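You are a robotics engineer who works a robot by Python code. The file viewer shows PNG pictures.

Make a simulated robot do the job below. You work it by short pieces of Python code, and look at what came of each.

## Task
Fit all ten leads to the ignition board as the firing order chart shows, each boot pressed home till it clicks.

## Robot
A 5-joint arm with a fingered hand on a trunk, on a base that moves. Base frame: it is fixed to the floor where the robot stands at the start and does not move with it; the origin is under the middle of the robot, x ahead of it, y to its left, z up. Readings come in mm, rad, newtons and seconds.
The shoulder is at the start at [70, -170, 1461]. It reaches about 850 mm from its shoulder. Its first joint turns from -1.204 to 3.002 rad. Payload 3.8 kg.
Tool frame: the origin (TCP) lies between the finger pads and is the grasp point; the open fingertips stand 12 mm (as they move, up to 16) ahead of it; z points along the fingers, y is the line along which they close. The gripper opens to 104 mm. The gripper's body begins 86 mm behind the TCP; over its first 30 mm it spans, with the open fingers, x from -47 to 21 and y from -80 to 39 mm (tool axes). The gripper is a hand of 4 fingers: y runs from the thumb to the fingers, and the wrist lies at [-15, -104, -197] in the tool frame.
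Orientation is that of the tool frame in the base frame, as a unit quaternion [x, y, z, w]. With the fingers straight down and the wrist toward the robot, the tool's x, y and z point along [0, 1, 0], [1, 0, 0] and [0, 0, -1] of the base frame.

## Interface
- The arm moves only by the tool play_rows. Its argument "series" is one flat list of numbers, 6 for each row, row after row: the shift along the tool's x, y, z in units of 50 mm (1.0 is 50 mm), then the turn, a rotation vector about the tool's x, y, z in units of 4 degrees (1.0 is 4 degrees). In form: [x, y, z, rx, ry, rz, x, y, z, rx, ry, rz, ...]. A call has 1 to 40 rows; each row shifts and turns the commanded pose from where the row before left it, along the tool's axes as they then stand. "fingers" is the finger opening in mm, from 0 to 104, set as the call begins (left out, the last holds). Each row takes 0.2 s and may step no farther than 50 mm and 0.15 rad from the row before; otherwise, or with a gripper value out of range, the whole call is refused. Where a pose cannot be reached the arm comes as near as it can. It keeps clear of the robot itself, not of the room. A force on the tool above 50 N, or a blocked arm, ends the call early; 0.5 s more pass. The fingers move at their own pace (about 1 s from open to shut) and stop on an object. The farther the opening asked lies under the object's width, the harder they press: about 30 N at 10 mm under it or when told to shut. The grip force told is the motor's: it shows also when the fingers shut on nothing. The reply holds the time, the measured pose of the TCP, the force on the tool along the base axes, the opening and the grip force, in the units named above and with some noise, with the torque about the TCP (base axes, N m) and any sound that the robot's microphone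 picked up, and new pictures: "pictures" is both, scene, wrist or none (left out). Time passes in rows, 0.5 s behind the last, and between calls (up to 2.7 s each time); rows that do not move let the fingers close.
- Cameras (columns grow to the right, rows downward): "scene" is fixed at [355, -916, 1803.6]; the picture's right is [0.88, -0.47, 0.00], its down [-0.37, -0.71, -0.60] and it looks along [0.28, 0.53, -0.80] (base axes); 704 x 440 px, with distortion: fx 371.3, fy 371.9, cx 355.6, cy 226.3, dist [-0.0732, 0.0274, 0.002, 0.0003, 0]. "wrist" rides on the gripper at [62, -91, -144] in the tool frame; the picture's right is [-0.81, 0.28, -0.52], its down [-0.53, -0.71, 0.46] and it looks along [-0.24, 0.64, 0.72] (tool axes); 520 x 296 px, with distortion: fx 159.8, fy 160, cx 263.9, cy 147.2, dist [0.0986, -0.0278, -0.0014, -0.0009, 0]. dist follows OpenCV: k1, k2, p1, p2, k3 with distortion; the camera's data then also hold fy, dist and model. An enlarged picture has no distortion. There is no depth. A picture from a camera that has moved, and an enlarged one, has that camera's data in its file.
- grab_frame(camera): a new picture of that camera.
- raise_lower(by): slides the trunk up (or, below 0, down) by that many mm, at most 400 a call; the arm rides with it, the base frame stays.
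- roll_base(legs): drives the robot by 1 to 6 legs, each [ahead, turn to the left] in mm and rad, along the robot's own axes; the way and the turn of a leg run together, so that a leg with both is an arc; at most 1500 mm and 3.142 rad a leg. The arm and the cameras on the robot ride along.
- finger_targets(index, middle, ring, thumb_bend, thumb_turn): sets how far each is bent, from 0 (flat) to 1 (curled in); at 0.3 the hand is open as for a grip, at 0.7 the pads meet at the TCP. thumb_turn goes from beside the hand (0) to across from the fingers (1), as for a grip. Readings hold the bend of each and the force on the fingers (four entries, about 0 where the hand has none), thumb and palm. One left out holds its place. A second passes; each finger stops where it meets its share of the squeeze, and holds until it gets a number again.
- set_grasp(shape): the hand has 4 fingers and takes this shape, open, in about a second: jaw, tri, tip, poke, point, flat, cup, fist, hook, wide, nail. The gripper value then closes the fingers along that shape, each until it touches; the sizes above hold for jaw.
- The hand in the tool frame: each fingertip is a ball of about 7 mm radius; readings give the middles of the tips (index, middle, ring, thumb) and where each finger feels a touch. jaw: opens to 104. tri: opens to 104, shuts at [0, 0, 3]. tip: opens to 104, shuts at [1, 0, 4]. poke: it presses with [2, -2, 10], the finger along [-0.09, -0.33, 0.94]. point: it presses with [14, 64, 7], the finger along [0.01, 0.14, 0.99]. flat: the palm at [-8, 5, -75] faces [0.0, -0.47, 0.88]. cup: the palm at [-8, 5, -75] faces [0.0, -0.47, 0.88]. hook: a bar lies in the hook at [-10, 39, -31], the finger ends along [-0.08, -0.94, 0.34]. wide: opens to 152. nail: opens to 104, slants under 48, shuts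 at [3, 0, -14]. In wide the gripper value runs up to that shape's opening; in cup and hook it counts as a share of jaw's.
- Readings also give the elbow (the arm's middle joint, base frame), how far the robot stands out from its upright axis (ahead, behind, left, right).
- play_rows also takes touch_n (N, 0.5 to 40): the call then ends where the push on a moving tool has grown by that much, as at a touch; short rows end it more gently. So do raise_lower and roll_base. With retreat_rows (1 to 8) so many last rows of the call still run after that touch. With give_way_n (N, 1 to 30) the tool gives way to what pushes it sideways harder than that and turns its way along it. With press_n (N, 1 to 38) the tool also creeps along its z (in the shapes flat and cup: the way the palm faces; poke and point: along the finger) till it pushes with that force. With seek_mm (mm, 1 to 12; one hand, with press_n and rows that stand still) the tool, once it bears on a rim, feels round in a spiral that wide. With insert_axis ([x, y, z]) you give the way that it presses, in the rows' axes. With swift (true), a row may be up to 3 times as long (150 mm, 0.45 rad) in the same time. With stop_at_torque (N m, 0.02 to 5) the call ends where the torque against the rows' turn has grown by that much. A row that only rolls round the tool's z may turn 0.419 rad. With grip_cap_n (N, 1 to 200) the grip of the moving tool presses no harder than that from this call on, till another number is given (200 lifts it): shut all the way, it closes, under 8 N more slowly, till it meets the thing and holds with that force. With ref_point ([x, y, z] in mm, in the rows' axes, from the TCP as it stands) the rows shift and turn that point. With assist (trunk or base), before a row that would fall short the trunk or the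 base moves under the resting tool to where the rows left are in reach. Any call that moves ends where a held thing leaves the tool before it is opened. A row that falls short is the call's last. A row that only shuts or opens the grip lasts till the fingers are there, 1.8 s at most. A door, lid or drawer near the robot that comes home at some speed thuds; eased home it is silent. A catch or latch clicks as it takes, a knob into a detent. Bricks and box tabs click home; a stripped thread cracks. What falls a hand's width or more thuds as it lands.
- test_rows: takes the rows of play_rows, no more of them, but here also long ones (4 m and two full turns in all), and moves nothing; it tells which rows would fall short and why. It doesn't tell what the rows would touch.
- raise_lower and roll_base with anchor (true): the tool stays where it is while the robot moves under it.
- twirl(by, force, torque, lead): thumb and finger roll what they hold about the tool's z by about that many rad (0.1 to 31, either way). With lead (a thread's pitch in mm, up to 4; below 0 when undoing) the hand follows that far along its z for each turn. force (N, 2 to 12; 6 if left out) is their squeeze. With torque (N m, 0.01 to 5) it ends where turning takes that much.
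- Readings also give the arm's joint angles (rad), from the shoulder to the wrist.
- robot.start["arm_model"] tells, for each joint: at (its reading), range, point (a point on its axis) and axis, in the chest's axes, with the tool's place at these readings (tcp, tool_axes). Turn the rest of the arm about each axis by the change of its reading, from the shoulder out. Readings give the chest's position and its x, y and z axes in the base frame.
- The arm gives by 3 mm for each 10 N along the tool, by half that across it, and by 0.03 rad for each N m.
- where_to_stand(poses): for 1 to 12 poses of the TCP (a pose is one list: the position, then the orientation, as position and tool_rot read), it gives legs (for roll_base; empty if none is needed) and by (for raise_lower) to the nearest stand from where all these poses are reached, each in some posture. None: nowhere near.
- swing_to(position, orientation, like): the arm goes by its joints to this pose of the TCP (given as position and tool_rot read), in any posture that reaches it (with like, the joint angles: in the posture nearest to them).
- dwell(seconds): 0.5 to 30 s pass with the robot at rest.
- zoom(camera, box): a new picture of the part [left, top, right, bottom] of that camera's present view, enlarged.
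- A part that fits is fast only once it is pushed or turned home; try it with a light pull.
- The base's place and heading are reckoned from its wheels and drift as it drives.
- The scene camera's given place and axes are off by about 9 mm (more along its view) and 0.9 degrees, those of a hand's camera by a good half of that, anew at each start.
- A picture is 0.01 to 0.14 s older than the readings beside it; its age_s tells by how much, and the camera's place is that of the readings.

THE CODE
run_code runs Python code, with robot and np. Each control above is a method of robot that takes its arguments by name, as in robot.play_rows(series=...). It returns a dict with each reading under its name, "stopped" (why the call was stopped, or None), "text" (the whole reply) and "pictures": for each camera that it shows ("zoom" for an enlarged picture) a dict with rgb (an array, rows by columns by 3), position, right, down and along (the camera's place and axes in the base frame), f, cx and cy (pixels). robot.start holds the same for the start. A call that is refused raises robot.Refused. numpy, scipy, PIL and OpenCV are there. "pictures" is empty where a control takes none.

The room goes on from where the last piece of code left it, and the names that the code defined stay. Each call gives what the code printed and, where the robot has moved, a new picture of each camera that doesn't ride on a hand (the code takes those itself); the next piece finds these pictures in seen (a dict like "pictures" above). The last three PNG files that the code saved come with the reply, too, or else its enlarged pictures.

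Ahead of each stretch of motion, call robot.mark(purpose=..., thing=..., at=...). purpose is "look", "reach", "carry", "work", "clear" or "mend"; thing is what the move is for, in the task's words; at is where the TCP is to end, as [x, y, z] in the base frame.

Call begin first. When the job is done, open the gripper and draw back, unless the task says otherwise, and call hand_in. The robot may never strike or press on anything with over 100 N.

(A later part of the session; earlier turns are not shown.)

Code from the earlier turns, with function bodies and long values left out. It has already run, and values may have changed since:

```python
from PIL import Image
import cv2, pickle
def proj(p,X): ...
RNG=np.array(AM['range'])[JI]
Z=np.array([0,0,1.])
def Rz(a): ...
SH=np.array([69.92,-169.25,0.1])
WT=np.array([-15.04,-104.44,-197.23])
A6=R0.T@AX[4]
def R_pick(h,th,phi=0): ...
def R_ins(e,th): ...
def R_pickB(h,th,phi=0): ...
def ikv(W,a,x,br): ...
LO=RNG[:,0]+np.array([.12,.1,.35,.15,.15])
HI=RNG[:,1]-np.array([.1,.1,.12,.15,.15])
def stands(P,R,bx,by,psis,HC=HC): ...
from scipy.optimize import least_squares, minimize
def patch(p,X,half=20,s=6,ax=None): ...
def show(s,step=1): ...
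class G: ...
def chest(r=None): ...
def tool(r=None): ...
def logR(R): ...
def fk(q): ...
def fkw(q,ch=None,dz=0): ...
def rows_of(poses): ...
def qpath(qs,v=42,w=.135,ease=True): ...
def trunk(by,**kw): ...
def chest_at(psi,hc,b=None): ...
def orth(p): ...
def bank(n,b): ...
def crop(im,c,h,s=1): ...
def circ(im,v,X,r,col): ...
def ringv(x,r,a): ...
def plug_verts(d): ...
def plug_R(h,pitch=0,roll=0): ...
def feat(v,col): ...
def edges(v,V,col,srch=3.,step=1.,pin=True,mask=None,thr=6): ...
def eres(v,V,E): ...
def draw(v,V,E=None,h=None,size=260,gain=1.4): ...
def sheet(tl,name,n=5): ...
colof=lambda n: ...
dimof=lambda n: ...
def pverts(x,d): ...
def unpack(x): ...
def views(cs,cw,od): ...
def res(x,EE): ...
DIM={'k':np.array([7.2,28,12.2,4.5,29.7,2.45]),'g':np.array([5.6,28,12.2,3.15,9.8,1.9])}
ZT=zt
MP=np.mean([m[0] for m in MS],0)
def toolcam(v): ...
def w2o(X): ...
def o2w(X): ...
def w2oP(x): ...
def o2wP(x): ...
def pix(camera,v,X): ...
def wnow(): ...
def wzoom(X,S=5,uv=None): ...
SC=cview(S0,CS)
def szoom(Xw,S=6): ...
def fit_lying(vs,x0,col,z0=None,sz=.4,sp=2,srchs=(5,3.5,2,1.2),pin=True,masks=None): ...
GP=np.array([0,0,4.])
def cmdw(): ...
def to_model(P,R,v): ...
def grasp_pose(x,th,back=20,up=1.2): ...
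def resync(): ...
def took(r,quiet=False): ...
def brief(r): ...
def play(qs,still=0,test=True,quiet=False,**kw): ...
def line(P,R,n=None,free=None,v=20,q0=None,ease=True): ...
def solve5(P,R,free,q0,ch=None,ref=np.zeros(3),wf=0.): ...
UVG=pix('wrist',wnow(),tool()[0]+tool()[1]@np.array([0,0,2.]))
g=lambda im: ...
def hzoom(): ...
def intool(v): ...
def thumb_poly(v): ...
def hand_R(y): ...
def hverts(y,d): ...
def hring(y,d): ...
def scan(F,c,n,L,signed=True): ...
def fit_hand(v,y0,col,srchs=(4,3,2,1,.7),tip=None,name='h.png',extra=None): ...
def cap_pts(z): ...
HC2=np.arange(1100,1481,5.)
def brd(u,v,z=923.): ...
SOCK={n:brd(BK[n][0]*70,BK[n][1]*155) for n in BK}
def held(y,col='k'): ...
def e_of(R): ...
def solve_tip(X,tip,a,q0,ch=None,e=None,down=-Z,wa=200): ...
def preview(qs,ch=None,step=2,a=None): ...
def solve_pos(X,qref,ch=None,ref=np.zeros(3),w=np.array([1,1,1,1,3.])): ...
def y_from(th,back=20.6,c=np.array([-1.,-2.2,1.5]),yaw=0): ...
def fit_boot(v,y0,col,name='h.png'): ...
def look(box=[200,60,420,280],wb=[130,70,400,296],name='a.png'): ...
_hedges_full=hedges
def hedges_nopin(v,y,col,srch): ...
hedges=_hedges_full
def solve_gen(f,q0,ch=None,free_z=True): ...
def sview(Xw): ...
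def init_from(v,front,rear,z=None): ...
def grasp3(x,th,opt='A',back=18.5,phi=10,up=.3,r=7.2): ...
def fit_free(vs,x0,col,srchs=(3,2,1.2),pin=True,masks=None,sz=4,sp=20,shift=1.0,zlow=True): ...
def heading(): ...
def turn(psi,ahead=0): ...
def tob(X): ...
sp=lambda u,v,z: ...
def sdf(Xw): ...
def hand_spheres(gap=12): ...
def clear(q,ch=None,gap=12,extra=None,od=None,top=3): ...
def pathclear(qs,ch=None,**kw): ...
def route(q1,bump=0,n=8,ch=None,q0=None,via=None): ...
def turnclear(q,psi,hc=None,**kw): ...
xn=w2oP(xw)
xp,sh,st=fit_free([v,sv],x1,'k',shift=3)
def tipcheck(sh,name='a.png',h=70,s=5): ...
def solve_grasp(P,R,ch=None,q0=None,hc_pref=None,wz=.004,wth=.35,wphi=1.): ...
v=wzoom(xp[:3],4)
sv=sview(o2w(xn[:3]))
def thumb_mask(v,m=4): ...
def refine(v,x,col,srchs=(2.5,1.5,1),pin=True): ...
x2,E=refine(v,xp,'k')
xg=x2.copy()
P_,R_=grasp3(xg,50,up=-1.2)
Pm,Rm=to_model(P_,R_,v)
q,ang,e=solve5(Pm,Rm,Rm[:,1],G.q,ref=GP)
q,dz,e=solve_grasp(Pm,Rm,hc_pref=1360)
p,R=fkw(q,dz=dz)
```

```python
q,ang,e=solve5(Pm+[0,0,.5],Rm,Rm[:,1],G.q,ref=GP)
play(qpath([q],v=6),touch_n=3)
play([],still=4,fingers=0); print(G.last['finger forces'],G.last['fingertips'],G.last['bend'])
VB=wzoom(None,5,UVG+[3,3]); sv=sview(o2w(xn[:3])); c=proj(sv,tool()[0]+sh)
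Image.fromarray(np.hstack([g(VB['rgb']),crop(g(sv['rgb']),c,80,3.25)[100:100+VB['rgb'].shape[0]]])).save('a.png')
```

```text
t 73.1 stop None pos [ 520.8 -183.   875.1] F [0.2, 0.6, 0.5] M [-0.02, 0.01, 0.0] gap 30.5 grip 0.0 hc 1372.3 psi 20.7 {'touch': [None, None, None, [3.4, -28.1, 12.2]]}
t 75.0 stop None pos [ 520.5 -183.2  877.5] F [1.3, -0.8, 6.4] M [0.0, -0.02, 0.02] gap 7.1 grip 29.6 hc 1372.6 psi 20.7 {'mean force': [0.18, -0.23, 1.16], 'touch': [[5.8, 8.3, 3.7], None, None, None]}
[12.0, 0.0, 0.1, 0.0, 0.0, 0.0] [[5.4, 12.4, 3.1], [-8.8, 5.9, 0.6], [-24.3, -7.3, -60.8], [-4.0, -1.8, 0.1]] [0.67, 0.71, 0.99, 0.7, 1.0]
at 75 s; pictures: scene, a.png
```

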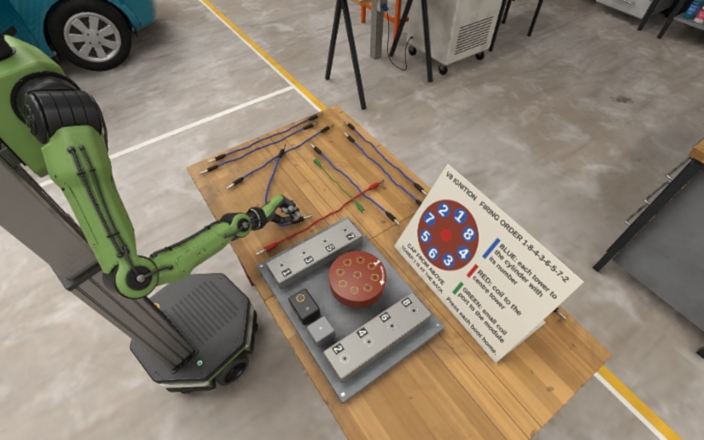

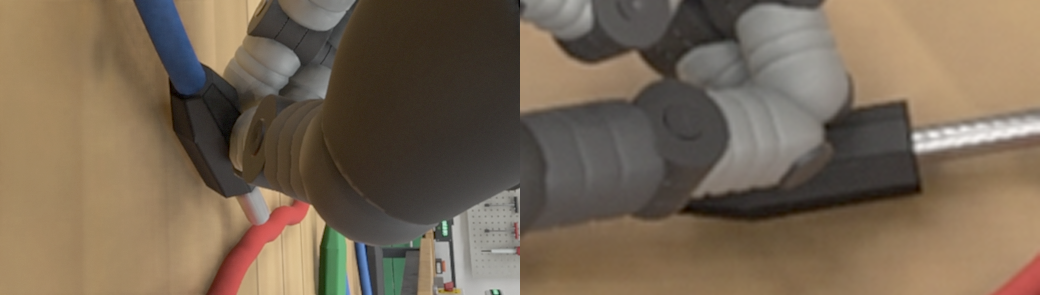

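```python
robot.mark(purpose='mend',thing='blue lead: three-finger grip missed, take the fingertip pinch',at=[520,-183,912])
r=G.log[-2]; p,R=tool(r); print('table by touch',(p+R@np.array(r['touch'][3]))[2])
P2,R2=grasp_pose(x2,42); q,ang,e=solve5(P2+[0,0,40],R2,R2[:,1],G.q); print(q-G.q,ang,e)
p,R=cmdw(); q1,_,_=solve5(p+[0,0,10],R,R[:,1],G.q)
path=qpath([q1,q],v=12,w=.06); print(pathclear(path[2:],gap=32))
play(path,fingers=32)
took(robot.set_grasp(shape='tip'))
v=wzoom(xp[:3],4); sv=sview(o2w(xn[:3]))
x1,EE,st=fit_lying([v],x2,'k',z0=x2[2],sp=8); xp,sh,st=fit_free([v,sv],x1,'k',shift=3); print(xp,sh,st)
sheet([draw(sv,pverts(xp,DIM['k'])+sh,size=400,h=90),draw(v,pverts(xp,DIM['k']),size=400,h=170)],'a.png')
```

```text
table by touch 859.4831379486103
[ 0.01  0.03  0.2  -0.36 -0.09] 0.266392419535136 2.2737367544323206e-13
(26.4, 'idxtip', 'table', 0)
t 77.8 stop None pos [ 519.3 -180.6  913.6] F [-0.2, -0.5, 1.1] M [-0.03, 0.03, -0.01] gap 30.2 grip 0.1 hc 1372.3 psi 20.7 
t 78.7 stop None pos [ 519.3 -180.5  913.5] F [1.1, 0.6, -0.4] M [-0.01, -0.03, -0.01] gap 102.8 grip 0.1 hc 1372.3 psi 20.7 
[ 520.58 -211.21  873.18   10.68   -4.76   -3.13] [0.84 0.81 0.79] (53, 0.9)
at 79 s; pictures: scene, a.png
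```

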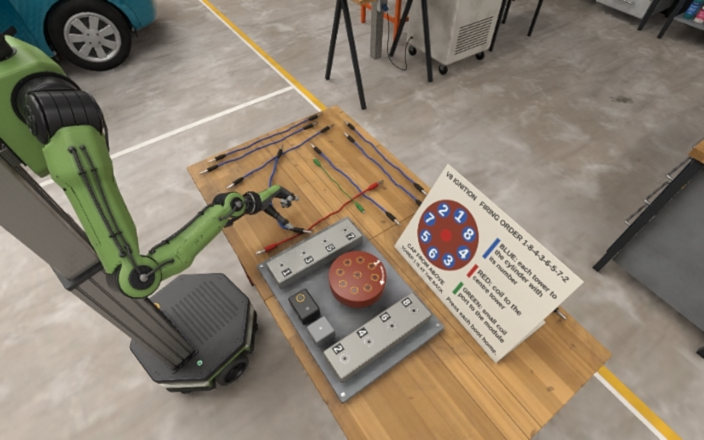

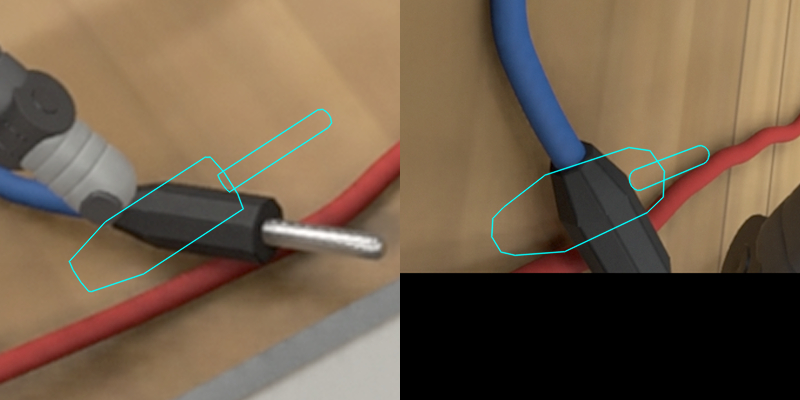

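```python
def auto_init(sv,Xp,col,z=None,rad=45,hint=None):
    """coarse search for a lying plug around Xp in a (scene) view"""
    d=DIM['g' if col=='g' else 'k']; z=ZT+d[0] if z is None else z; s=2; half=rad+50
    im=patch(sv,[Xp[0],Xp[1],z],half,s).astype(np.float32); mx=im.max(2); mn=im.min(2)
    B={'k':(mx<72)&(mx-mn<25),'r':(im[...,0]>2*im[...,1])&(im[...,0]>90),'g':(im[...,1]>im[...,0]*1.2)&(im[...,1]>im[...,2]*1.2)}[col].astype(np.float32)
    Pn=((mx-mn<.33*mx)&(mx>75)).astype(np.float32); best=None; n=int(46*s); a,b=np.meshgrid(np.arange(-n,n+1)/s,np.arange(-n,n+1)/s)
    for h in (np.arange(0,360,5) if hint is None else np.arange(hint-50,hint+51,4)):
        c,sn=np.cos(np.radians(h)),np.sin(np.radians(h)); t=-b*c-a*sn; l=np.abs(b*sn-a*c)
        w=np.where(t>-d[1],d[0],d[0]-(d[0]-d[3])*(-d[1]-t)/d[2]); inb=(t<0)&(t>-d[1]-d[2])&(l<w); ring=(t<5)&(t>-d[1]-d[2])&(l<w+5)&~inb
        K=inb/inb.sum()-.7*ring/ring.sum(); pin=(t>2)&(t<d[4])&(l<d[5]); r2=(t>2)&(t<d[4])&(l>d[5]+1.5)&(l<d[5]+4)
        sc=cv2.filter2D(B,-1,K.astype(np.float32))+.5*cv2.filter2D(Pn,-1,(pin/pin.sum()-r2/r2.sum()).astype(np.float32))
        m=int((half-rad)*s); sub=sc[m:-m,m:-m]; i,j=np.unravel_index(sub.argmax(),sub.shape)
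        if best is None or sub[i,j]>best[0]: best=(sub[i,j],Xp[0]+half-(i+m)/s,Xp[1]+half-(j+m)/s,h)
    return np.array([best[1],best[2],z,best[3],0,0]),round(float(best[0]),2)
SH0=np.array([3.7,.5,.9])
x0,sc=auto_init(sv,x2[:3],'k'); print(x0,sc)
xs,Es,st=fit_lying([sv],x0,'k',z0=876,sp=10); print(xs,st)
x0=xs.copy(); x0[:3]-=SH0; v=wzoom(x0[:3],4)
xp,sh,st=fit_free([v,sv],x0,'k',shift=2,srchs=(5,4,3,2,1.2),masks=[thumb_mask(v),None]); print(xp,sh,st)
sheet([draw(sv,pverts(xp,DIM['k'])+sh,size=450,h=110),draw(v,pverts(xp,DIM['k']),size=450,h=170)],'a.png')
```

```text
[ 526.47 -226.05  870.77  325.      0.      0.  ] 1.14
[ 524.88 -229.36  876.01  314.75  -11.44    9.98] (123, 0.27368135568909596)
[ 523.14 -233.41  877.43  313.74  -11.69   12.94] [1.01 1.6  1.7 ] (223, 0.37)
at 79 s; pictures: a.png
```

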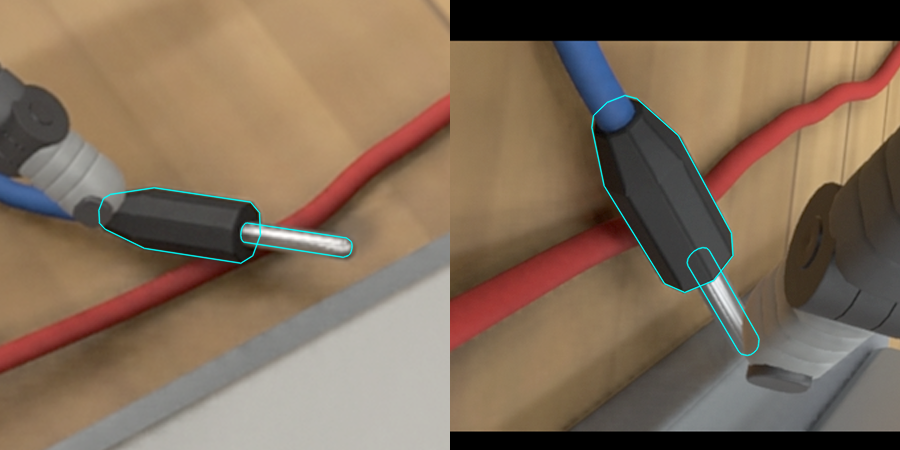

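```python
DZC=-3.3   # the table (by touch) lies this much lower than the cameras put it
def grasp2(x,th,back=21,phi=0,up=1.2,opt='A',r=7.2):
    A=plug_R(x[3],x[4],0); Rp=A@Rz(np.radians(x[3])).T; R=Rp@(R_pick(x[3],th,phi) if opt=='A' else R_pickB(x[3],th,-phi))
    return x[:3]-back*A[:,0]+(up+DZC)*Z-R@np.array([0,-1.,3.3]),R
P_,R_=grasp2(xp,42,22,-5,0.5); print(P_)
q,dz,e=solve_grasp(*to_model(P_,R_,v),hc_pref=1360); print(q,dz,e)
show([s for s in stands(P_,R_,0,0,np.arange(-10,70,2),HC2) if s[2][0]<2])
for th,ph in ((46,0),(50,0),(46,-10)):
    print(th,ph); show([s for s in stands(*grasp2(xp,th,22,ph,0.5),0,0,np.arange(-10,70,2),HC2) if s[2][0]<2])
```

```text
[ 507.15 -214.98  871.74]
[-0.35  0.98  2.48 -1.38 -0.03] -211.80721989661342 [ 0.  -0.   0.   0.   7.1 -0.5]
46 0
50 0
46 -10
at 79 s; pictures: none, as the robot has not moved
```

```python
def stands(P,R,bx,by,psis,HC=np.arange(1050,1481,5.),ez=900,lo=LO,hi=HI):
    out=[]; W=P+R@WT
    for ps in psis:
        Rb=Rz(np.radians(ps)); Wc=(W-np.stack([0*HC+bx,0*HC+by,HC],1))@Rb-SH
        a=Rb.T@R@A6; x=Rb.T@R[:,0]
        for br in (0,1):
            q,gq,el=ikv(Wc,a,x,br)
            for i in np.where(gq[:-1]*gq[1:]<=0)[0]:
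                t=gq[i]/(gq[i]-gq[i+1]); qq=q[i]+(q[i+1]-q[i])*t; hc=HC[i]+(HC[i+1]-HC[i])*t
                E=Rb@(el[i]+SH)+[bx,by,hc]
                if np.all(qq>lo)&np.all(qq<hi) and E[2]>ez and abs(q[i]-q[i+1]).max()<.5 and qq[0]<1.5: out.append((ps,hc,qq,E))
    return out
for b in ((0,0),(-56,-21),(-100,-38)):
    for th,ph in ((42,-5),(45,0)):
        sl=stands(*grasp2(xp,th,22,ph,.5),*b,np.arange(-20,70,3)); print(b,th)
        for s in sl: print('   psi %d hc %.0f'%s[:2],s[2],s[3].round(),clear(s[2],chest_at(s[0],s[1],b),gap=24,top=4)[2:])
sv2=sview(np.array([610,160,870.])); x0,sc=auto_init(sv2,np.array([610,160,870.]),'k',rad=50); xo,Es,st=fit_lying([sv2],x0,'k',sp=5,sz=2); print(xo,st)
sheet([draw(sv2,pverts(xo,DIM['k']),size=450,h=130)],'a.png')
```

```text
(0, 0) 42
   psi -14 hc 1425 [-0.03 -0.22  1.33 -0.22 -1.55] [  64. -115. 1093.] [(0.9, 'idxPIP', 'table'), (2.5, 'thtip', 'table')]
(0, 0) 45
   psi -11 hc 1229 [-0.05 -0.26  2.07 -0.92 -1.49] [ 67. -94. 900.] [(1.1, 'thtip', 'table'), (5.0, 'thIP', 'table')]
   psi -8 hc 1266 [-0.1  -0.17  2.   -0.79 -1.38] [  51. -120.  930.] [(1.1, 'thtip', 'table'), (5.0, 'thIP', 'table')]
(-56, -21) 42
(-56, -21) 45
   psi -14 hc 1336 [ 0.07 -0.3   1.52 -0.5  -1.53] [  45. -117. 1015.] [(1.0, 'thtip', 'table'), (5.0, 'thIP', 'table')]
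   psi -11 hc 1413 [ 0.1  -0.2   1.23 -0.23 -1.41] [  54. -146. 1085.] [(1.0, 'thtip', 'table'), (5.0, 'thIP', 'table')]
   psi 19 hc 1126 [-0.96  2.45  2.38 -1.4   1.53] [ 353. -290. 1253.] [(1.1, 'thtip', 'table'), (5.0, 'thIP', 'table')]
(-100, -38) 42
   psi 28 hc 1118 [-0.09  0.93  2.3  -1.44 -0.19] [ 181. -391.  916.] [(1.0, 'idxPIP', 'table'), (2.6, 'thtip', 'table')]
   psi 31 hc 1128 [-0.25  1.13  2.3  -1.4   0.07] [ 201. -415.  984.] [(1.0, 'idxPIP', 'table'), (2.6, 'thtip', 'table')]
   psi 34 hc 1138 [-0.53  1.48  2.31 -1.38  0.54] [ 261. -408. 1117.] [(1.2, 'idxPIP', 'table'), (2.8, 'thtip', 'table')]
   psi 34 hc 1149 [-0.8   1.83  2.28 -1.38  0.98] [ 298. -374. 1182.] [(1.0, 'idxPIP', 'table'), (2.6, 'thtip', 'table')]
(-100, -38) 45
   psi 25 hc 1127 [-0.06  0.85  2.28 -1.33 -0.21] [ 158. -387.  902.] [(1.1, 'thtip', 'table'), (5.1, 'thIP', 'table')]
   psi 25 hc 1156 [-1.03  2.36  2.23 -1.33  1.53] [ 337. -285. 1256.] [(1.1, 'thtip', 'table'), (5.0, 'thIP', 'table')]
   psi 28 hc 1130 [-0.19  1.03  2.29 -1.31  0.02] [ 175. -414.  955.] [(1.1, 'thtip', 'table'), (5.1, 'thIP', 'table')]
   psi 28 hc 1132 [-0.86  2.11  2.29 -1.31  1.28] [ 310. -342. 1225.] [(1.1, 'thtip', 'table'), (5.0, 'thIP', 'table')]
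   psi 31 hc 1128 [-0.41  1.36  2.32 -1.3   0.44] [ 222. -432. 1061.] [(1.2, 'thtip', 'table'), (5.1, 'thIP', 'table')]
   psi 31 hc 1124 [-0.64  1.73  2.32 -1.3   0.87] [ 258. -414. 1136.] [(1.2, 'thtip', 'table'), (5.1, 'thIP', 'table')]
[593.45 162.54 870.89  52.4   -6.32 -11.62] (112, 0.12276158682086928)
at 79 s; pictures: a.png
```

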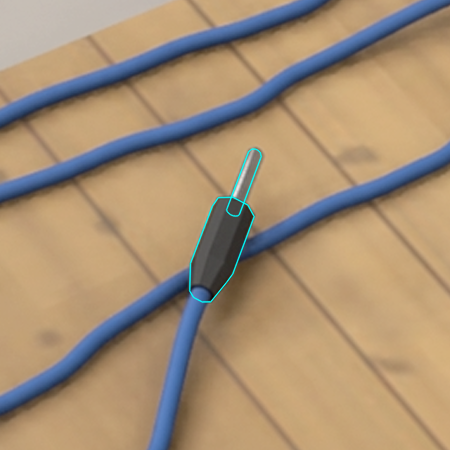

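```python
lo2=LO.copy(); lo2[1]=-.33
P_,R_=grasp2(xp,44,22,0,.5); sl=stands(P_,R_,0,0,np.arange(-20,5,1),lo=lo2,ez=850); show(sl)
for e in (0,10,20):
    print('T1 e',e); show(stands(w2o(SOCK['T1'])+[0,0,19],R_ins(e,44),0,0,np.arange(-16,10,4)))
s=min(sl,key=lambda s:abs(s[1]-1330)); psi_t,hc_t,q_t=s[:3]
path=qpath(route(q_t,15)); preview(path,step=3); print(pathclear(path,gap=60),turnclear(q_t,psi_t,gap=24)); print(robot.test_rows(series=rows_of([fk(q) for q in path]))['text'][:200])
```

```text
psi -13 hc 1217 [-0.04 -0.33  2.08 -0.93 -1.57] elbow [ 72. -77. 895.]
   psi -12 hc 1222 [-0.05 -0.3   2.08 -0.92 -1.54] elbow [ 68. -85. 897.]
   psi -11 hc 1230 [-0.06 -0.27  2.07 -0.89 -1.5 ] elbow [ 63. -93. 902.]
   psi -10 hc 1240 [-0.07 -0.24  2.05 -0.86 -1.47] elbow [  58. -102.  909.]
   psi -9 hc 1255 [-0.09 -0.2   2.02 -0.81 -1.43] elbow [  54. -110.  921.]
   psi -8 hc 1277 [-0.11 -0.17  1.96 -0.73 -1.39] elbow [  47. -120.  941.]
   psi -7 hc 1319 [-0.13 -0.13  1.84 -0.58 -1.35] elbow [  40. -132.  981.]
T1 e 0
   psi 0 hc 1108 [ 0.67  0.65  1.7  -1.63  1.63] elbow [ 264. -374.  917.]
   psi 4 hc 1237 [ 0.34  0.73  1.64 -1.35  1.89] elbow [ 211. -382. 1009.]
   psi 8 hc 1291 [ 0.18  0.8   1.58 -1.22  2.06] elbow [ 199. -390. 1065.]
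T1 e 10
   psi -8 hc 1225 [ 0.55  0.43  1.54 -1.23  1.47] elbow [ 211. -345.  979.]
   psi -4 hc 1291 [ 0.41  0.51  1.48 -1.07  1.59] elbow [ 192. -350. 1032.]
   psi 0 hc 1331 [ 0.31  0.59  1.42 -0.96  1.72] elbow [ 184. -358. 1071.]
   psi 4 hc 1358 [ 0.21  0.66  1.39 -0.89  1.84] elbow [ 181. -368. 1104.]
   psi 8 hc 1377 [ 0.12  0.74  1.36 -0.83  1.97] elbow [ 182. -377. 1132.]
T1 e 20
   psi 8 hc 1272 [-1.03  2.1   1.58 -0.59 -2.7 ] elbow [ 293. -426. 1336.]
  tcp [ 522. -163.  919.] wrist [ 348. -185. 1058.] cam [ 346. -167.  966.] elbow [ 104. -328. 1094.] pin [ 0.86 -0.52  0.04]
  tcp [537. -48. 934.] wrist [ 351.  -86. 1051.] cam [358. -68. 959.] elbow [  89. -198. 1040.] pin [ 0.89 -0.44  0.15]
  tcp [549.  46. 925.] wrist [ 365.   -3. 1044.] cam [372.   9. 950.] elbow [  97.  -98. 1035.] pin [ 0.93 -0.33  0.19]
  tcp [549.  46. 925.] wrist [ 365.   -3. 1044.] cam [372.   9. 950.] elbow [  97.  -98. 1035.] pin [ 0.93 -0.33  0.19]
(40.8, 'idxtip', 'table', 0) (46.9, 'idxtip', 'table', -7)
every row is in reach
fingertips at the last pose, as now bent (base frame): [[567.0, 100.0, 921.0], [516.0, 52.0, 954.0], [514.0, 50.0, 974.0], [531.0, -10.0, 923.0]]
at 79 s; pictures: scene
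```

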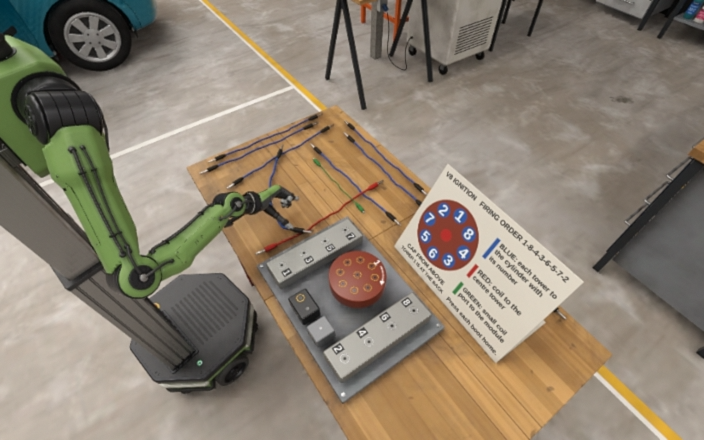

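```python
G.gain=1.02; xw=o2wP(np.r_[xp[:3]+sh*[1,1,0]*.5,xp[3:]])
s=min(sl,key=lambda s:abs(s[0]+8)); psi_t,hc_t,q_t=s[:3]
q_h,ang,e=solve5(P_+[0,0,60],R_,R_[:,1],q_t,chest_at(psi_t,chest()[0][2]-35)); print(q_h,ang,e)
q_h=solve_grasp(P_,R_,chest_at(-8,1310),q_t,hc_pref=1310,wz=.05)[0]; print(q_h,fkw(q_h,chest_at(-8,chest()[0][2]))[0])
path=qpath(route(q_h,15)); print(pathclear(path,gap=60),turnclear(q_h,-8,gap=24))
robot.mark(purpose='reach',thing='blue lead for tower 1, first boot',at=[float(a) for a in P_])
play(path,fingers=24); turn(-8)
xn=xp.copy(); v=wzoom(xn[:3],4); sv=sview(o2w(xn[:3]))
x1,EE,st=fit_lying([v],xn,'k',z0=xn[2],sp=20,masks=[thumb_mask(v)]); print(xn,x1,st)
xp,sh,st=fit_free([v,sv],x1,'k',shift=3,srchs=(5,4,3,2,1.2),zlow=False,sz=1,masks=[thumb_mask(v),None]); print(xp,sh,st)
sheet([draw(sv,pverts(xp,DIM['k'])+sh,size=400,h=90),draw(v,pverts(xp,DIM['k']),size=400,h=170)],'a.png')
```

```text
[-0.11 -0.17  1.96 -0.72 -1.39] -0.20318094391286914 2.5579538487363607e-13
[-0.12 -0.16  1.86 -0.61 -1.39] [ 507.04 -215.11  936.23]
(40.6, 'idxtip', 'table', 0) (57.5, 'idxtip', 'table', -8)
t 80.8 stop None pos [547.2  54.4 931. ] F [0.9, -0.2, 0.1] M [0.01, -0.02, -0.05] gap 24.5 grip 0.1 hc 1372.3 psi 20.7 
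t 82.7 stop None pos [ 506.9 -211.2  930.7] F [-0.2, 0.4, 0.0] M [0.0, 0.03, 0.0] gap 25.8 grip 0.2 hc 1371.2 psi -7.7 
   turn asked -28.18 got -28.40
[ 523.14 -233.41  877.43  313.74  -11.69   12.94] [ 518.36 -235.8   877.23  315.35   -8.71   10.34] (81, 0.19576891174352445)
[ 518.9  -236.02  877.    315.16   -8.9    12.83] [-1.02 -0.36 -0.47] (132, 0.13)
at 83 s; pictures: scene, a.png
```

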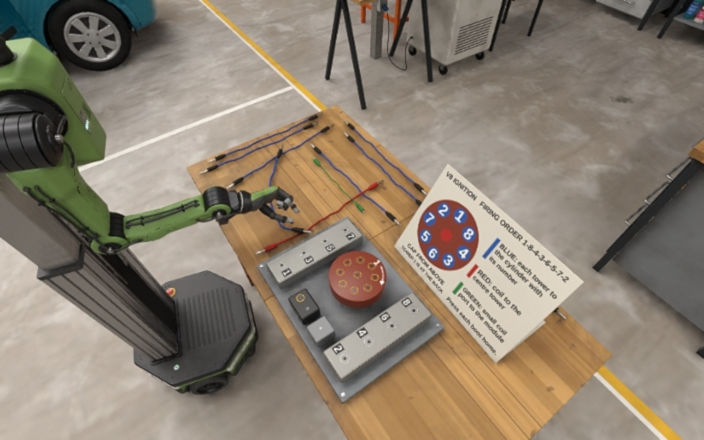

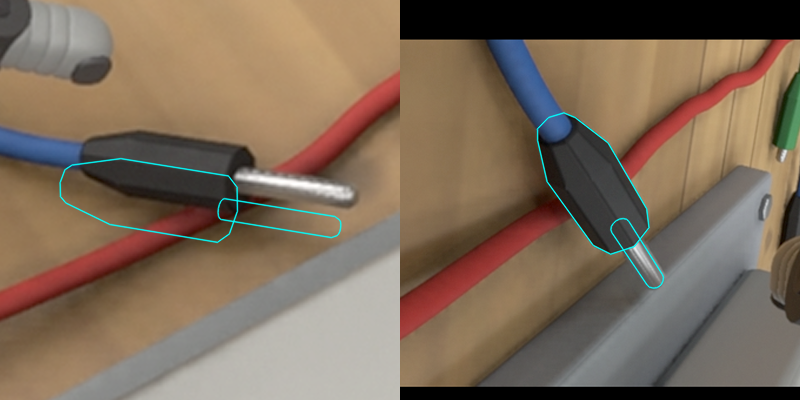

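```python
def set_od(Xo,Xw):
    """shift the odometry correction so that Xo maps on Xw (sideways part taken as heading drift)"""
    c=o2w(chest()[0]); a=o2w(Xo)[:2]-c[:2]; b=np.asarray(Xw)[:2]-c[:2]
    G.od[2]+=700*(a[0]*b[1]-a[1]*b[0])/(a@a); G.od[:2]+=np.asarray(Xw)[:2]-o2w(Xo)[:2]
def joint(x1,xs,v,col,**kw):
    set_od(x1[:3],xs[:3]+(x1[2]-xs[2])*(xs[:3]-SC['position'])/(xs[2]-SC['position'][2])); sv=sview(xs[:3])
    xp,sh,st=fit_free([v,sv],x1,col,shift=3,masks=[thumb_mask(v),None],**kw); return xp,sh,st,sv
svw=szoom(o2w(xn[:3])); x0,sc=auto_init(svw,o2w(xn[:3]),'k',z=877); xs,Es,st=fit_lying([svw],x0,'k',z0=877,sp=10); print(xs,st)
xp,sh,st,sv=joint(x1,xs,v,'k',zlow=False,sz=1); print(xp,sh,st,G.od)
Pa,Ra=grasp2(xp,44,29,0,-.5); Pb,Rb=grasp2(xp,44,22,0,.3)
q,dz,e=solve_grasp(*to_model(Pa,Ra,v),hc_pref=1310,wz=.02); print(q-G.q,dz,e)
chz=chest_at(heading(),chest()[0][2]+dz); print(clear(q,chz,gap=24,top=5)); p,R=fkw(q,chz); print([(p+R@np.array(f))[2].round(1) for f in G.last['fingertips']])
assert -90<dz<-35 and st[1]<.5
play(qpath([q])); trunk(dz+12)
v=wzoom(xp[:3],4); x2,E=refine(v,xp,'k'); print(x2,len(E)); sv=sview(o2w(xp[:3]))
sheet([draw(sv,pverts(xp,DIM['k'])+sh,size=400,h=90),draw(v,pverts(x2,DIM['k']),size=400,h=170)],'a.png')
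```

```text
[ 523.81 -232.23  877.01  314.81  -10.9     9.99] (126, 0.20993028869531002)
[ 519.15 -236.1   877.    315.02   -9.51   10.56] [-0.79  0.42  0.03] (209, 0.16) [4.27 0.9  4.85]
[ 0.01 -0.02  0.23 -0.26 -0.01] -123.39436178919246 [ 0.   0.   0.  -0.4 -1.7 -0.9]
[(-9.1, 'idxtip', 'table'), (-5.0, 'idxDIP', 'table'), (-0.9, 'thtip', 'table'), (2.9, 'idxPIP', 'table'), (3.1, 'thIP', 'table')]
[np.float64(867.8), np.float64(902.9), np.float64(921.0), np.float64(867.8)]
Traceback (most recent call last):
  File "code57", line 14, in <module>
    assert -90<dz<-35 and st[1]<.5
           ^^^^^^^^^^^^^^^^^^^^^^^
AssertionError
at 83 s; pictures: 261_zoom.png, 262_zoom.png
```

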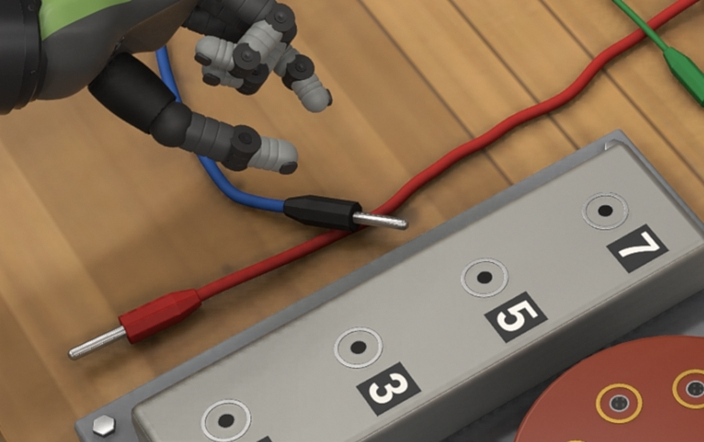

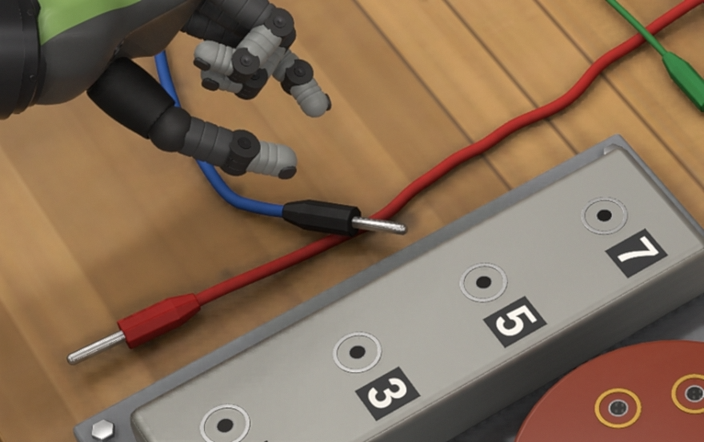

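```python
def hand_spheres(gap=12):
    S=[('idxtip',1,6.5+gap/2,3.5,6.5),('idxDIP',3,19+gap/2.4,-8,8),('idxPIP',6,32+gap/4,-27,9.5),('idxMCP',10,28,-62,12),('midP',-10,18,-33,9),('midD',-9.5,-2,-33,9),('midM',-11,27,-62,12)]
    S+=[('ringP',-28,18,-38,9),('ringD',-27,-2,-40,9),('ringT',-26,-6,-58,8),('ringM',-33,26,-62,12),('thtip',0,-6.5-gap/2,2.5,6.5),('thIP',0,-21-gap/2.4,-11,9.5),('thMCP',-2,-38-gap/5,-38,14),('thbase',-5,-40,-75,22),
        ('palm',-13,8,-88,33),('palm2',-13,-25,-110,34),('palm3',-15,-50,-130,37),('flange',-15,-71,-153,42),('wrist',-15,-104,-197,47),('cam',62,-91,-148,19),('stalk',35,-93,-165,13)]
    return [s[0] for s in S],np.array([s[1:4] for s in S],float),np.array([s[4] for s in S],float)
_sdf0=sdf
def sdf(X): return _sdf0(X-[0,0,DZC])
def floor(P,R,zmin=869.2):
    z=(P+R@np.array([0,0,3.5]))[2]; return P+[0,0,max(0,zmin-z)],R
Pa,Ra=floor(*grasp2(xp,44,29,0,.3)); Pb,Rb=floor(*grasp2(xp,44,22,0,.3)); print(Pa,Pb)
for hc in (1371,1340,1310,1280):
    q,dz,e=solve_grasp(*to_model(Pb,Rb,v),hc_pref=hc,wz=3,wth=.6,wphi=.8); print(hc,q,round(dz),e)
```

```text
[ 497.71 -213.25  871.18] [ 502.59 -218.13  872.24]
1371 [-0.12 -0.12  1.66 -0.46 -1.37] 0 [ 0.   0.   0.  -0.8 -1.7 -2.6]
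1340 [-0.13 -0.13  1.78 -0.57 -1.38] -31 [ 0.   0.   0.  -0.7 -1.5 -2.5]
1310 [-0.12 -0.14  1.88 -0.67 -1.38] -61 [ 0.   0.   0.  -0.6 -1.3 -2.2]
1280 [-0.11 -0.15  1.98 -0.78 -1.38] -91 [ 0.   0.   0.  -0.5 -1.1 -1.9]
at 83 s; pictures: none, as the robot has not moved
```

```python
def sg(P,R,v,q0=None,**kw):
    q,dz,e=solve_grasp(*(to_model(P,R,v) if v is not None else (P,R)),q0=q0,hc_pref=chest()[0][2],wz=30,**{**dict(wth=.6,wphi=.8),**kw}); return q,e
q1,e1=sg(Pa+[0,0,28],Ra,v); q2,e2=sg(Pa+[0,0,3],Ra,v); print(e1,e2)
play(qpath([q1,q2],v=14),touch_n=4)
v=wzoom(xp[:3],4); x2,E=refine(v,xp,'k'); print(x2,len(E),toolcam(v)[0]); sv=sview(o2w(xp[:3]))
sheet([draw(sv,pverts(xp,DIM['k'])+sh,size=400,h=90),draw(v,pverts(x2,DIM['k']),size=400,h=170)],'a.png')
```

```text
[ 0.   0.   0.  -0.7 -1.3 -2.4] [ 0.   0.   0.  -0.7 -1.5 -2.5]
t 85.4 stop None pos [ 497.5 -212.9  873.2] F [0.6, -0.6, -0.2] M [0.01, -0.03, 0.0] gap 25.8 grip 0.1 hc 1371.2 psi -7.6 
[ 518.81 -238.04  876.75  315.13   -9.63   12.82] 56 [ 496.69 -215.29  873.08]
at 85 s; pictures: scene, a.png
```

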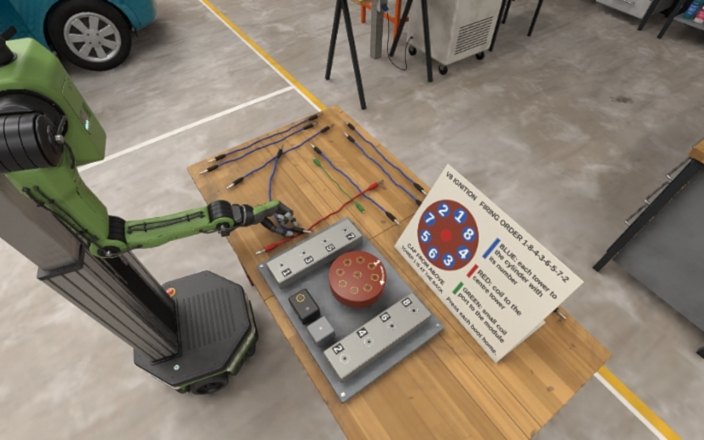

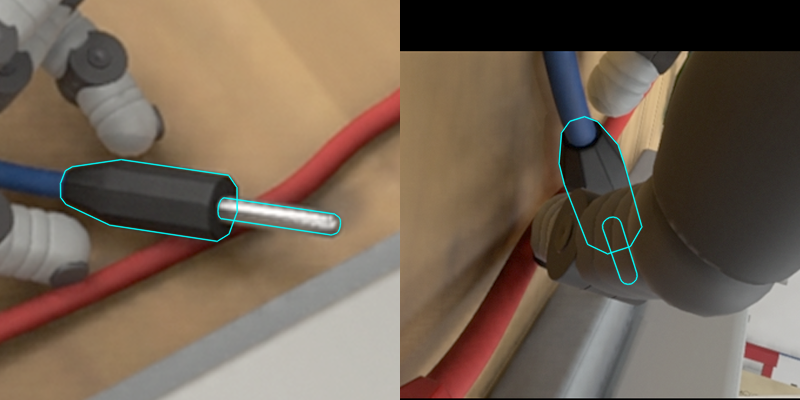

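```python
Pb,Rb=floor(*grasp2(x2,44,21,0,.5)); q,e=sg(Pb,Rb,v); print(Pb,e)
play(qpath([q],v=5),fingers=19,touch_n=4)
play([],still=5,fingers=0); print(G.last['finger forces'],G.last['fingertips'])
def inhand(y0,col='k',pin=True,name='h.png',**kw):
    global hedges
    G.vh=wzoom(None,6,UVG+[2,6]); hedges=_hedges_full if pin else hedges_nopin
    try: return fit_hand(G.vh,y0,col,name=name,**kw)
    finally: hedges=_hedges_full
YH=inhand(y_from(43,21),pin=False); i1=G.him
robot.mark(purpose='carry',thing='blue lead, first boot to tower 1',at=[float(a) for a in SOCK['T1']+[0,0,20]])
p,R=cmdw(); q,e=sg(p+[0,0,45],R,None)
play(qpath([q],v=15),still=1); print(G.last['finger forces'],G.last['fingertips'])
YH=inhand(YH,pin=False); Image.fromarray(np.hstack([i1,G.him])).save('h.png')
```

```text
[ 502.91 -220.81  872.3 ] [ 0.   0.   0.  -0.8 -1.8 -2.8]
t 86.7 stop None pos [ 504.5 -219.9  873.4] F [-0.3, -0.3, -0.4] M [-0.02, 0.02, 0.0] gap 18.8 grip 2.7 hc 1371.2 psi -7.6 {'touch': [[1.2, 7.3, 3.7], None, None, [0.4, -7.4, 3.6]]}
t 88.1 stop None pos [ 504.3 -219.8  873.6] F [-0.4, -0.3, 0.5] M [-0.05, 0.0, -0.02] gap 12.6 grip 13.4 hc 1371.2 psi -7.6 {'mean force': [0.04, 0.46, 0.35], 'touch': [[0.1, 5.8, 5.1], None, None, [-0.2, -5.9, 4.2]]}
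[9.7, 0.0, 0.0, 0.1, 9.1, 0.0] [[1.0, 9.6, 2.7], [-8.6, -2.1, -59.2], [-25.2, -3.4, -66.1], [-0.2, -10.7, 2.0]]
in hand [-18.06  -0.8   25.99  41.01  -0.35 -14.06] tip [-37.54  -0.98  48.4 ] grip at 29.9 n 57 0 6 res 0.26
t 89.5 stop None pos [ 502.2 -219.8  919.3] F [-0.7, 0.2, 0.7] M [0.02, 0.0, 0.0] gap 8.9 grip 14.0 hc 1371.2 psi -7.6 {'touch': [[2.6, 6.1, 4.5], None, None, [0.9, -6.0, 4.6]]}
[10.0, 0.0, 0.0, 0.0, 9.4, 0.1] [[3.2, 10.0, 4.5], [-8.6, -2.1, -59.2], [-25.2, -3.4, -66.1], [-0.2, -10.7, 2.0]]
in hand [-17.26   0.53  27.88  40.45   1.67 -16.28] tip [-36.52   1.39  50.47] grip at 30.9 n 57 0 15 res 0.29
at 90 s; pictures: scene, h.png
```

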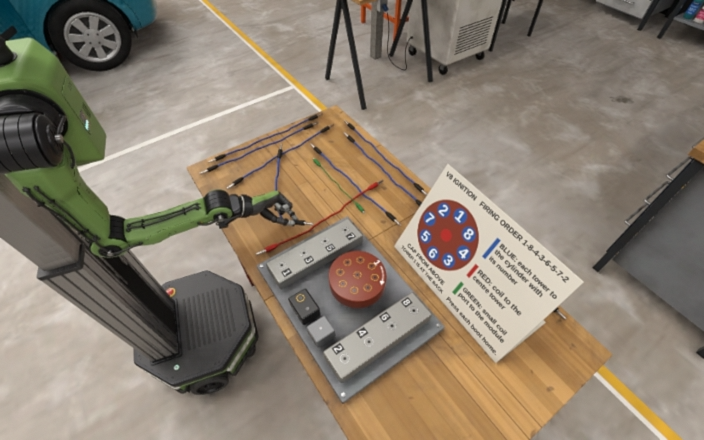

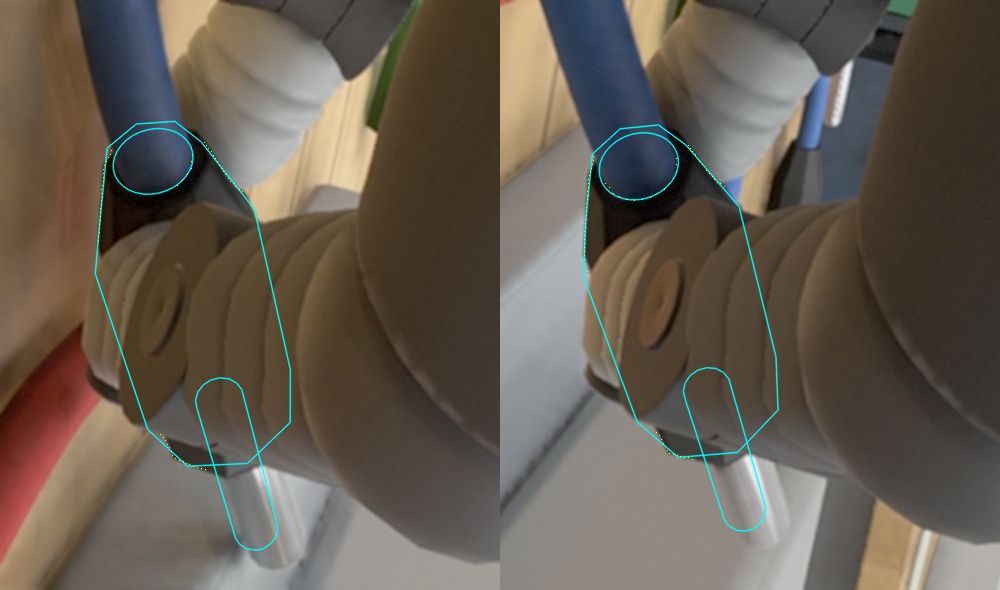

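```python
y0=YH.copy(); y0[3]=43
YH=inhand(y0); tip,ax=held(YH)
Image.fromarray(np.hstack([G.him,cv2.resize(g(G.vh['rgb']),None,fx=2,fy=2,interpolation=cv2.INTER_CUBIC)[:,300:800]])).save('h.png')
X=w2o(SOCK['T1'])+[0,0,DZC]
for hc in (1290,1330,1371):
  for dzz in (40,0,-30):
    q,_,ee,err=solve_tip(X+[0,0,dzz],tip,ax,np.array([.5,.4,1.3,-.8,1.5]),chest_at(heading(),hc)); print(hc,dzz,q,round(ee),round(err,2),clear(q,chest_at(heading(),hc),top=2))
```

```text
in hand [-18.27   0.23  27.8   41.74   0.62   3.65] tip [-38.05   0.55  49.96] grip at 31.5 n 58 57 15 res 0.36
1290 40 [ 0.57  0.47  1.59 -1.35  1.48] 8 0.0 [(94.0, 'idxtip', 'cap'), (94.3, 'thtip', 'cap')]
1290 0 [ 0.51  0.46  1.54 -1.23  1.49] 9 0.0 [(54.0, 'idxtip', 'cap'), (54.3, 'thtip', 'cap')]
1290 -30 [ 0.47  0.45  1.48 -1.14  1.49] 10 0.0 [(24.0, 'idxtip', 'cap'), (24.3, 'thtip', 'cap')]
1330 40 [ 0.51  0.46  1.54 -1.23  1.49] 9 0.0 [(94.0, 'idxtip', 'cap'), (94.3, 'thtip', 'cap')]
1330 0 [ 0.46  0.44  1.46 -1.11  1.49] 10 0.0 [(54.0, 'idxtip', 'cap'), (54.3, 'thtip', 'cap')]
1330 -30 [ 0.44  0.43  1.4  -1.01  1.48] 11 0.0 [(24.0, 'idxtip', 'cap'), (24.3, 'thtip', 'cap')]
1371 40 [ 0.46  0.44  1.46 -1.11  1.49] 10 0.0 [(94.0, 'idxtip', 'cap'), (94.3, 'thtip', 'cap')]
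1371 0 [ 0.43  0.43  1.37 -0.97  1.48] 12 0.0 [(54.0, 'idxtip', 'cap'), (54.3, 'thtip', 'cap')]
1371 -30 [ 0.42  0.41  1.28 -0.87  1.47] 13 0.0 [(24.0, 'idxtip', 'cap'), (24.3, 'thtip', 'cap')]
at 90 s; pictures: h.png
```

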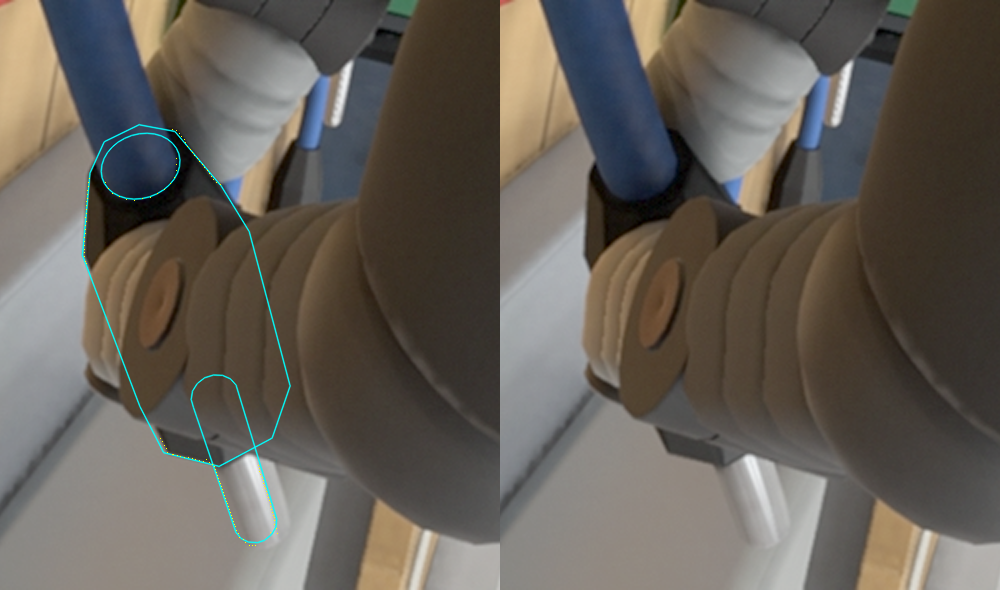

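```python
DIM['k'][4:]=[30,2.7]; DIM['g'][4:]=[10,2.0]
YH=inhand(YH,tip=np.array([282,261.5]),name=None); tip,ax=held(YH)
qT,_,ee,err=solve_tip(X+[0,0,40],tip,ax,np.array([.46,.44,1.46,-1.1,1.49]))
rt=route(qT,45,via=[-10,20,0]); path=qpath(rt,v=25,w=.09); print(len(path))
for q in path[::2]+[path[-1]]:
    p,R=fkw(q); print(q,p.round(),'pin',R@ax,'y',R[:,1],'cam',(p+R@MP).round(),clear(q,extra=tip,top=1))
```

```text
in hand [-18.8   -0.07  27.16  42.98   0.38   5.3 ] tip [-39.25   0.13  49.11] grip at 31.3 n 57 0 15 res 0.22
31
[-0.12 -0.12  1.85 -0.62 -1.34] [ 504. -223.  924.] pin [ 0.68 -0.71  0.17] y [ 0.73  0.68 -0.01] cam [ 331. -172.  953.] [(30.4, 'pin', 'bankL')]
[-0.1  -0.08  1.89 -0.65 -1.14] [ 510. -236.  944.] pin [ 0.61 -0.78  0.1 ] y [0.78 0.62 0.11] cam [ 341. -175.  972.] [(27.9, 'pin', 'bankL')]
[-0.07 -0.02  1.92 -0.68 -0.91] [ 517. -252.  963.] pin [ 0.54 -0.84  0.01] y [0.82 0.52 0.23] cam [ 352. -180.  994.] [(39.1, 'pin', 'bankL')]
[-0.03  0.05  1.94 -0.72 -0.68] [ 525. -269.  982.] pin [ 0.47 -0.88 -0.1 ] y [0.85 0.41 0.33] cam [ 366. -188. 1017.] [(51.5, 'pin', 'bankL')]
[ 0.01  0.11  1.95 -0.77 -0.45] [ 534. -288.  997.] pin [ 0.39 -0.89 -0.21] y [0.87 0.28 0.4 ] cam [ 380. -199. 1040.] [(59.0, 'pin', 'bankL')]
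[ 0.06  0.18  1.94 -0.81 -0.22] [ 542. -306. 1013.] pin [ 0.32 -0.89 -0.33] y [0.88 0.14 0.46] cam [ 396. -210. 1064.] [(65.8, 'pin', 'cap')]
[ 0.1   0.24  1.92 -0.86 -0.  ] [ 551. -326. 1023.] pin [ 0.24 -0.86 -0.45] y [ 0.87 -0.02  0.49] cam [ 413. -224. 1086.] [(56.4, 'pin', 'cap')]
[ 0.14  0.29  1.9  -0.9   0.2 ] [ 559. -344. 1032.] pin [ 0.17 -0.81 -0.56] y [ 0.85 -0.18  0.49] cam [ 431. -238. 1106.] [(51.4, 'pin', 'cap')]
[ 0.19  0.33  1.86 -0.94  0.4 ] [ 567. -363. 1039.] pin [ 0.1  -0.74 -0.67] y [ 0.81 -0.33  0.48] cam [ 448. -255. 1125.] [(48.9, 'pin', 'cap')]
[ 0.23  0.36  1.82 -0.97  0.58] [ 575. -381. 1044.] pin [ 0.04 -0.65 -0.76] y [ 0.76 -0.48  0.44] cam [ 466. -273. 1141.] [(48.5, 'pin', 'cap')]
[ 0.27  0.39  1.77 -1.    0.76] [ 582. -400. 1047.] pin [-0.01 -0.55 -0.83] y [ 0.68 -0.62  0.39] cam [ 483. -292. 1156.] [(47.4, 'pin', 'cap')]
[ 0.31  0.41  1.71 -1.03  0.93] [ 590. -417. 1049.] pin [-0.04 -0.44 -0.9 ] y [ 0.59 -0.74  0.33] cam [ 499. -313. 1168.] [(46.0, 'pin', 'cap')]
[ 0.34  0.42  1.65 -1.05  1.09] [ 597. -435. 1050.] pin [-0.05 -0.32 -0.95] y [ 0.49 -0.84  0.25] cam [ 514. -336. 1179.] [(44.1, 'pin', 'cap')]
[ 0.38  0.44  1.59 -1.06  1.25] [ 604. -452. 1050.] pin [-0.05 -0.2  -0.98] y [ 0.38 -0.91  0.16] cam [ 528. -360. 1187.] [(42.7, 'pin', 'cap')]
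[ 0.42  0.44  1.52 -1.08  1.41] [ 611. -470. 1049.] pin [-0.02 -0.08 -1.  ] y [ 0.26 -0.96  0.06] cam [ 540. -385. 1194.] [(40.9, 'pin', 'cap')]
[ 0.45  0.45  1.47 -1.08  1.51] [ 615. -481. 1047.] pin [-0.  0. -1.] y [ 0.18 -0.98 -0.01] cam [ 547. -402. 1197.] [(39.5, 'pin', 'cap')]
[ 0.45  0.45  1.47 -1.08  1.51] [ 615. -481. 1047.] pin [-0.  0. -1.] y [ 0.18 -0.98 -0.01] cam [ 547. -402. 1197.] [(39.5, 'pin', 'cap')]
at 90 s; pictures: 277_zoom.png
```

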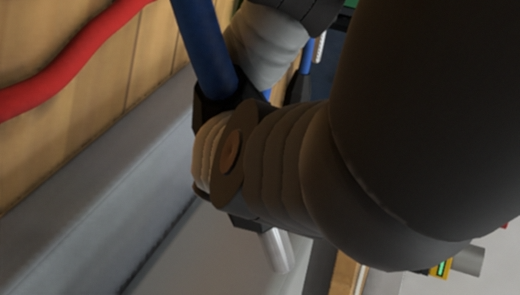

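```python
play(qpath(rt,v=30,w=.11),still=2); print(G.last['finger forces'],G.last['fingertips'])
look([230,130,430,330],[100,60,400,296])
YH2=inhand(YH)
```

```text
t 93.2 stop stopped in row 17: the held thing left the tool; the commanded pose is now the measured one pos [ 572.1 -372.1 1041.1] F [0.2, 0.4, -0.1] M [-0.01, 0.04, -0.01] gap 0.0 grip 12.2 hc 1372.2 psi -7.6 {'heard': 'thud', 'stopped in row 17': 'the held thing left the tool; the commanded pose is now the measured one'}
[0.0, 0.0, 0.1, 0.0, 0.0, 0.0] [[1.2, 6.2, 4.4], [-9.0, -3.7, -48.2], [-25.4, -7.0, -55.7], [0.0, -7.1, 2.5]]
in hand [-18.41  -1.2   24.91  44.09  -1.34  -3.43] tip [-39.27  -1.9   46.45] grip at 28.6 n 26 32 0 res 0.52
at 93 s; pictures: scene, a.png, h.png
```

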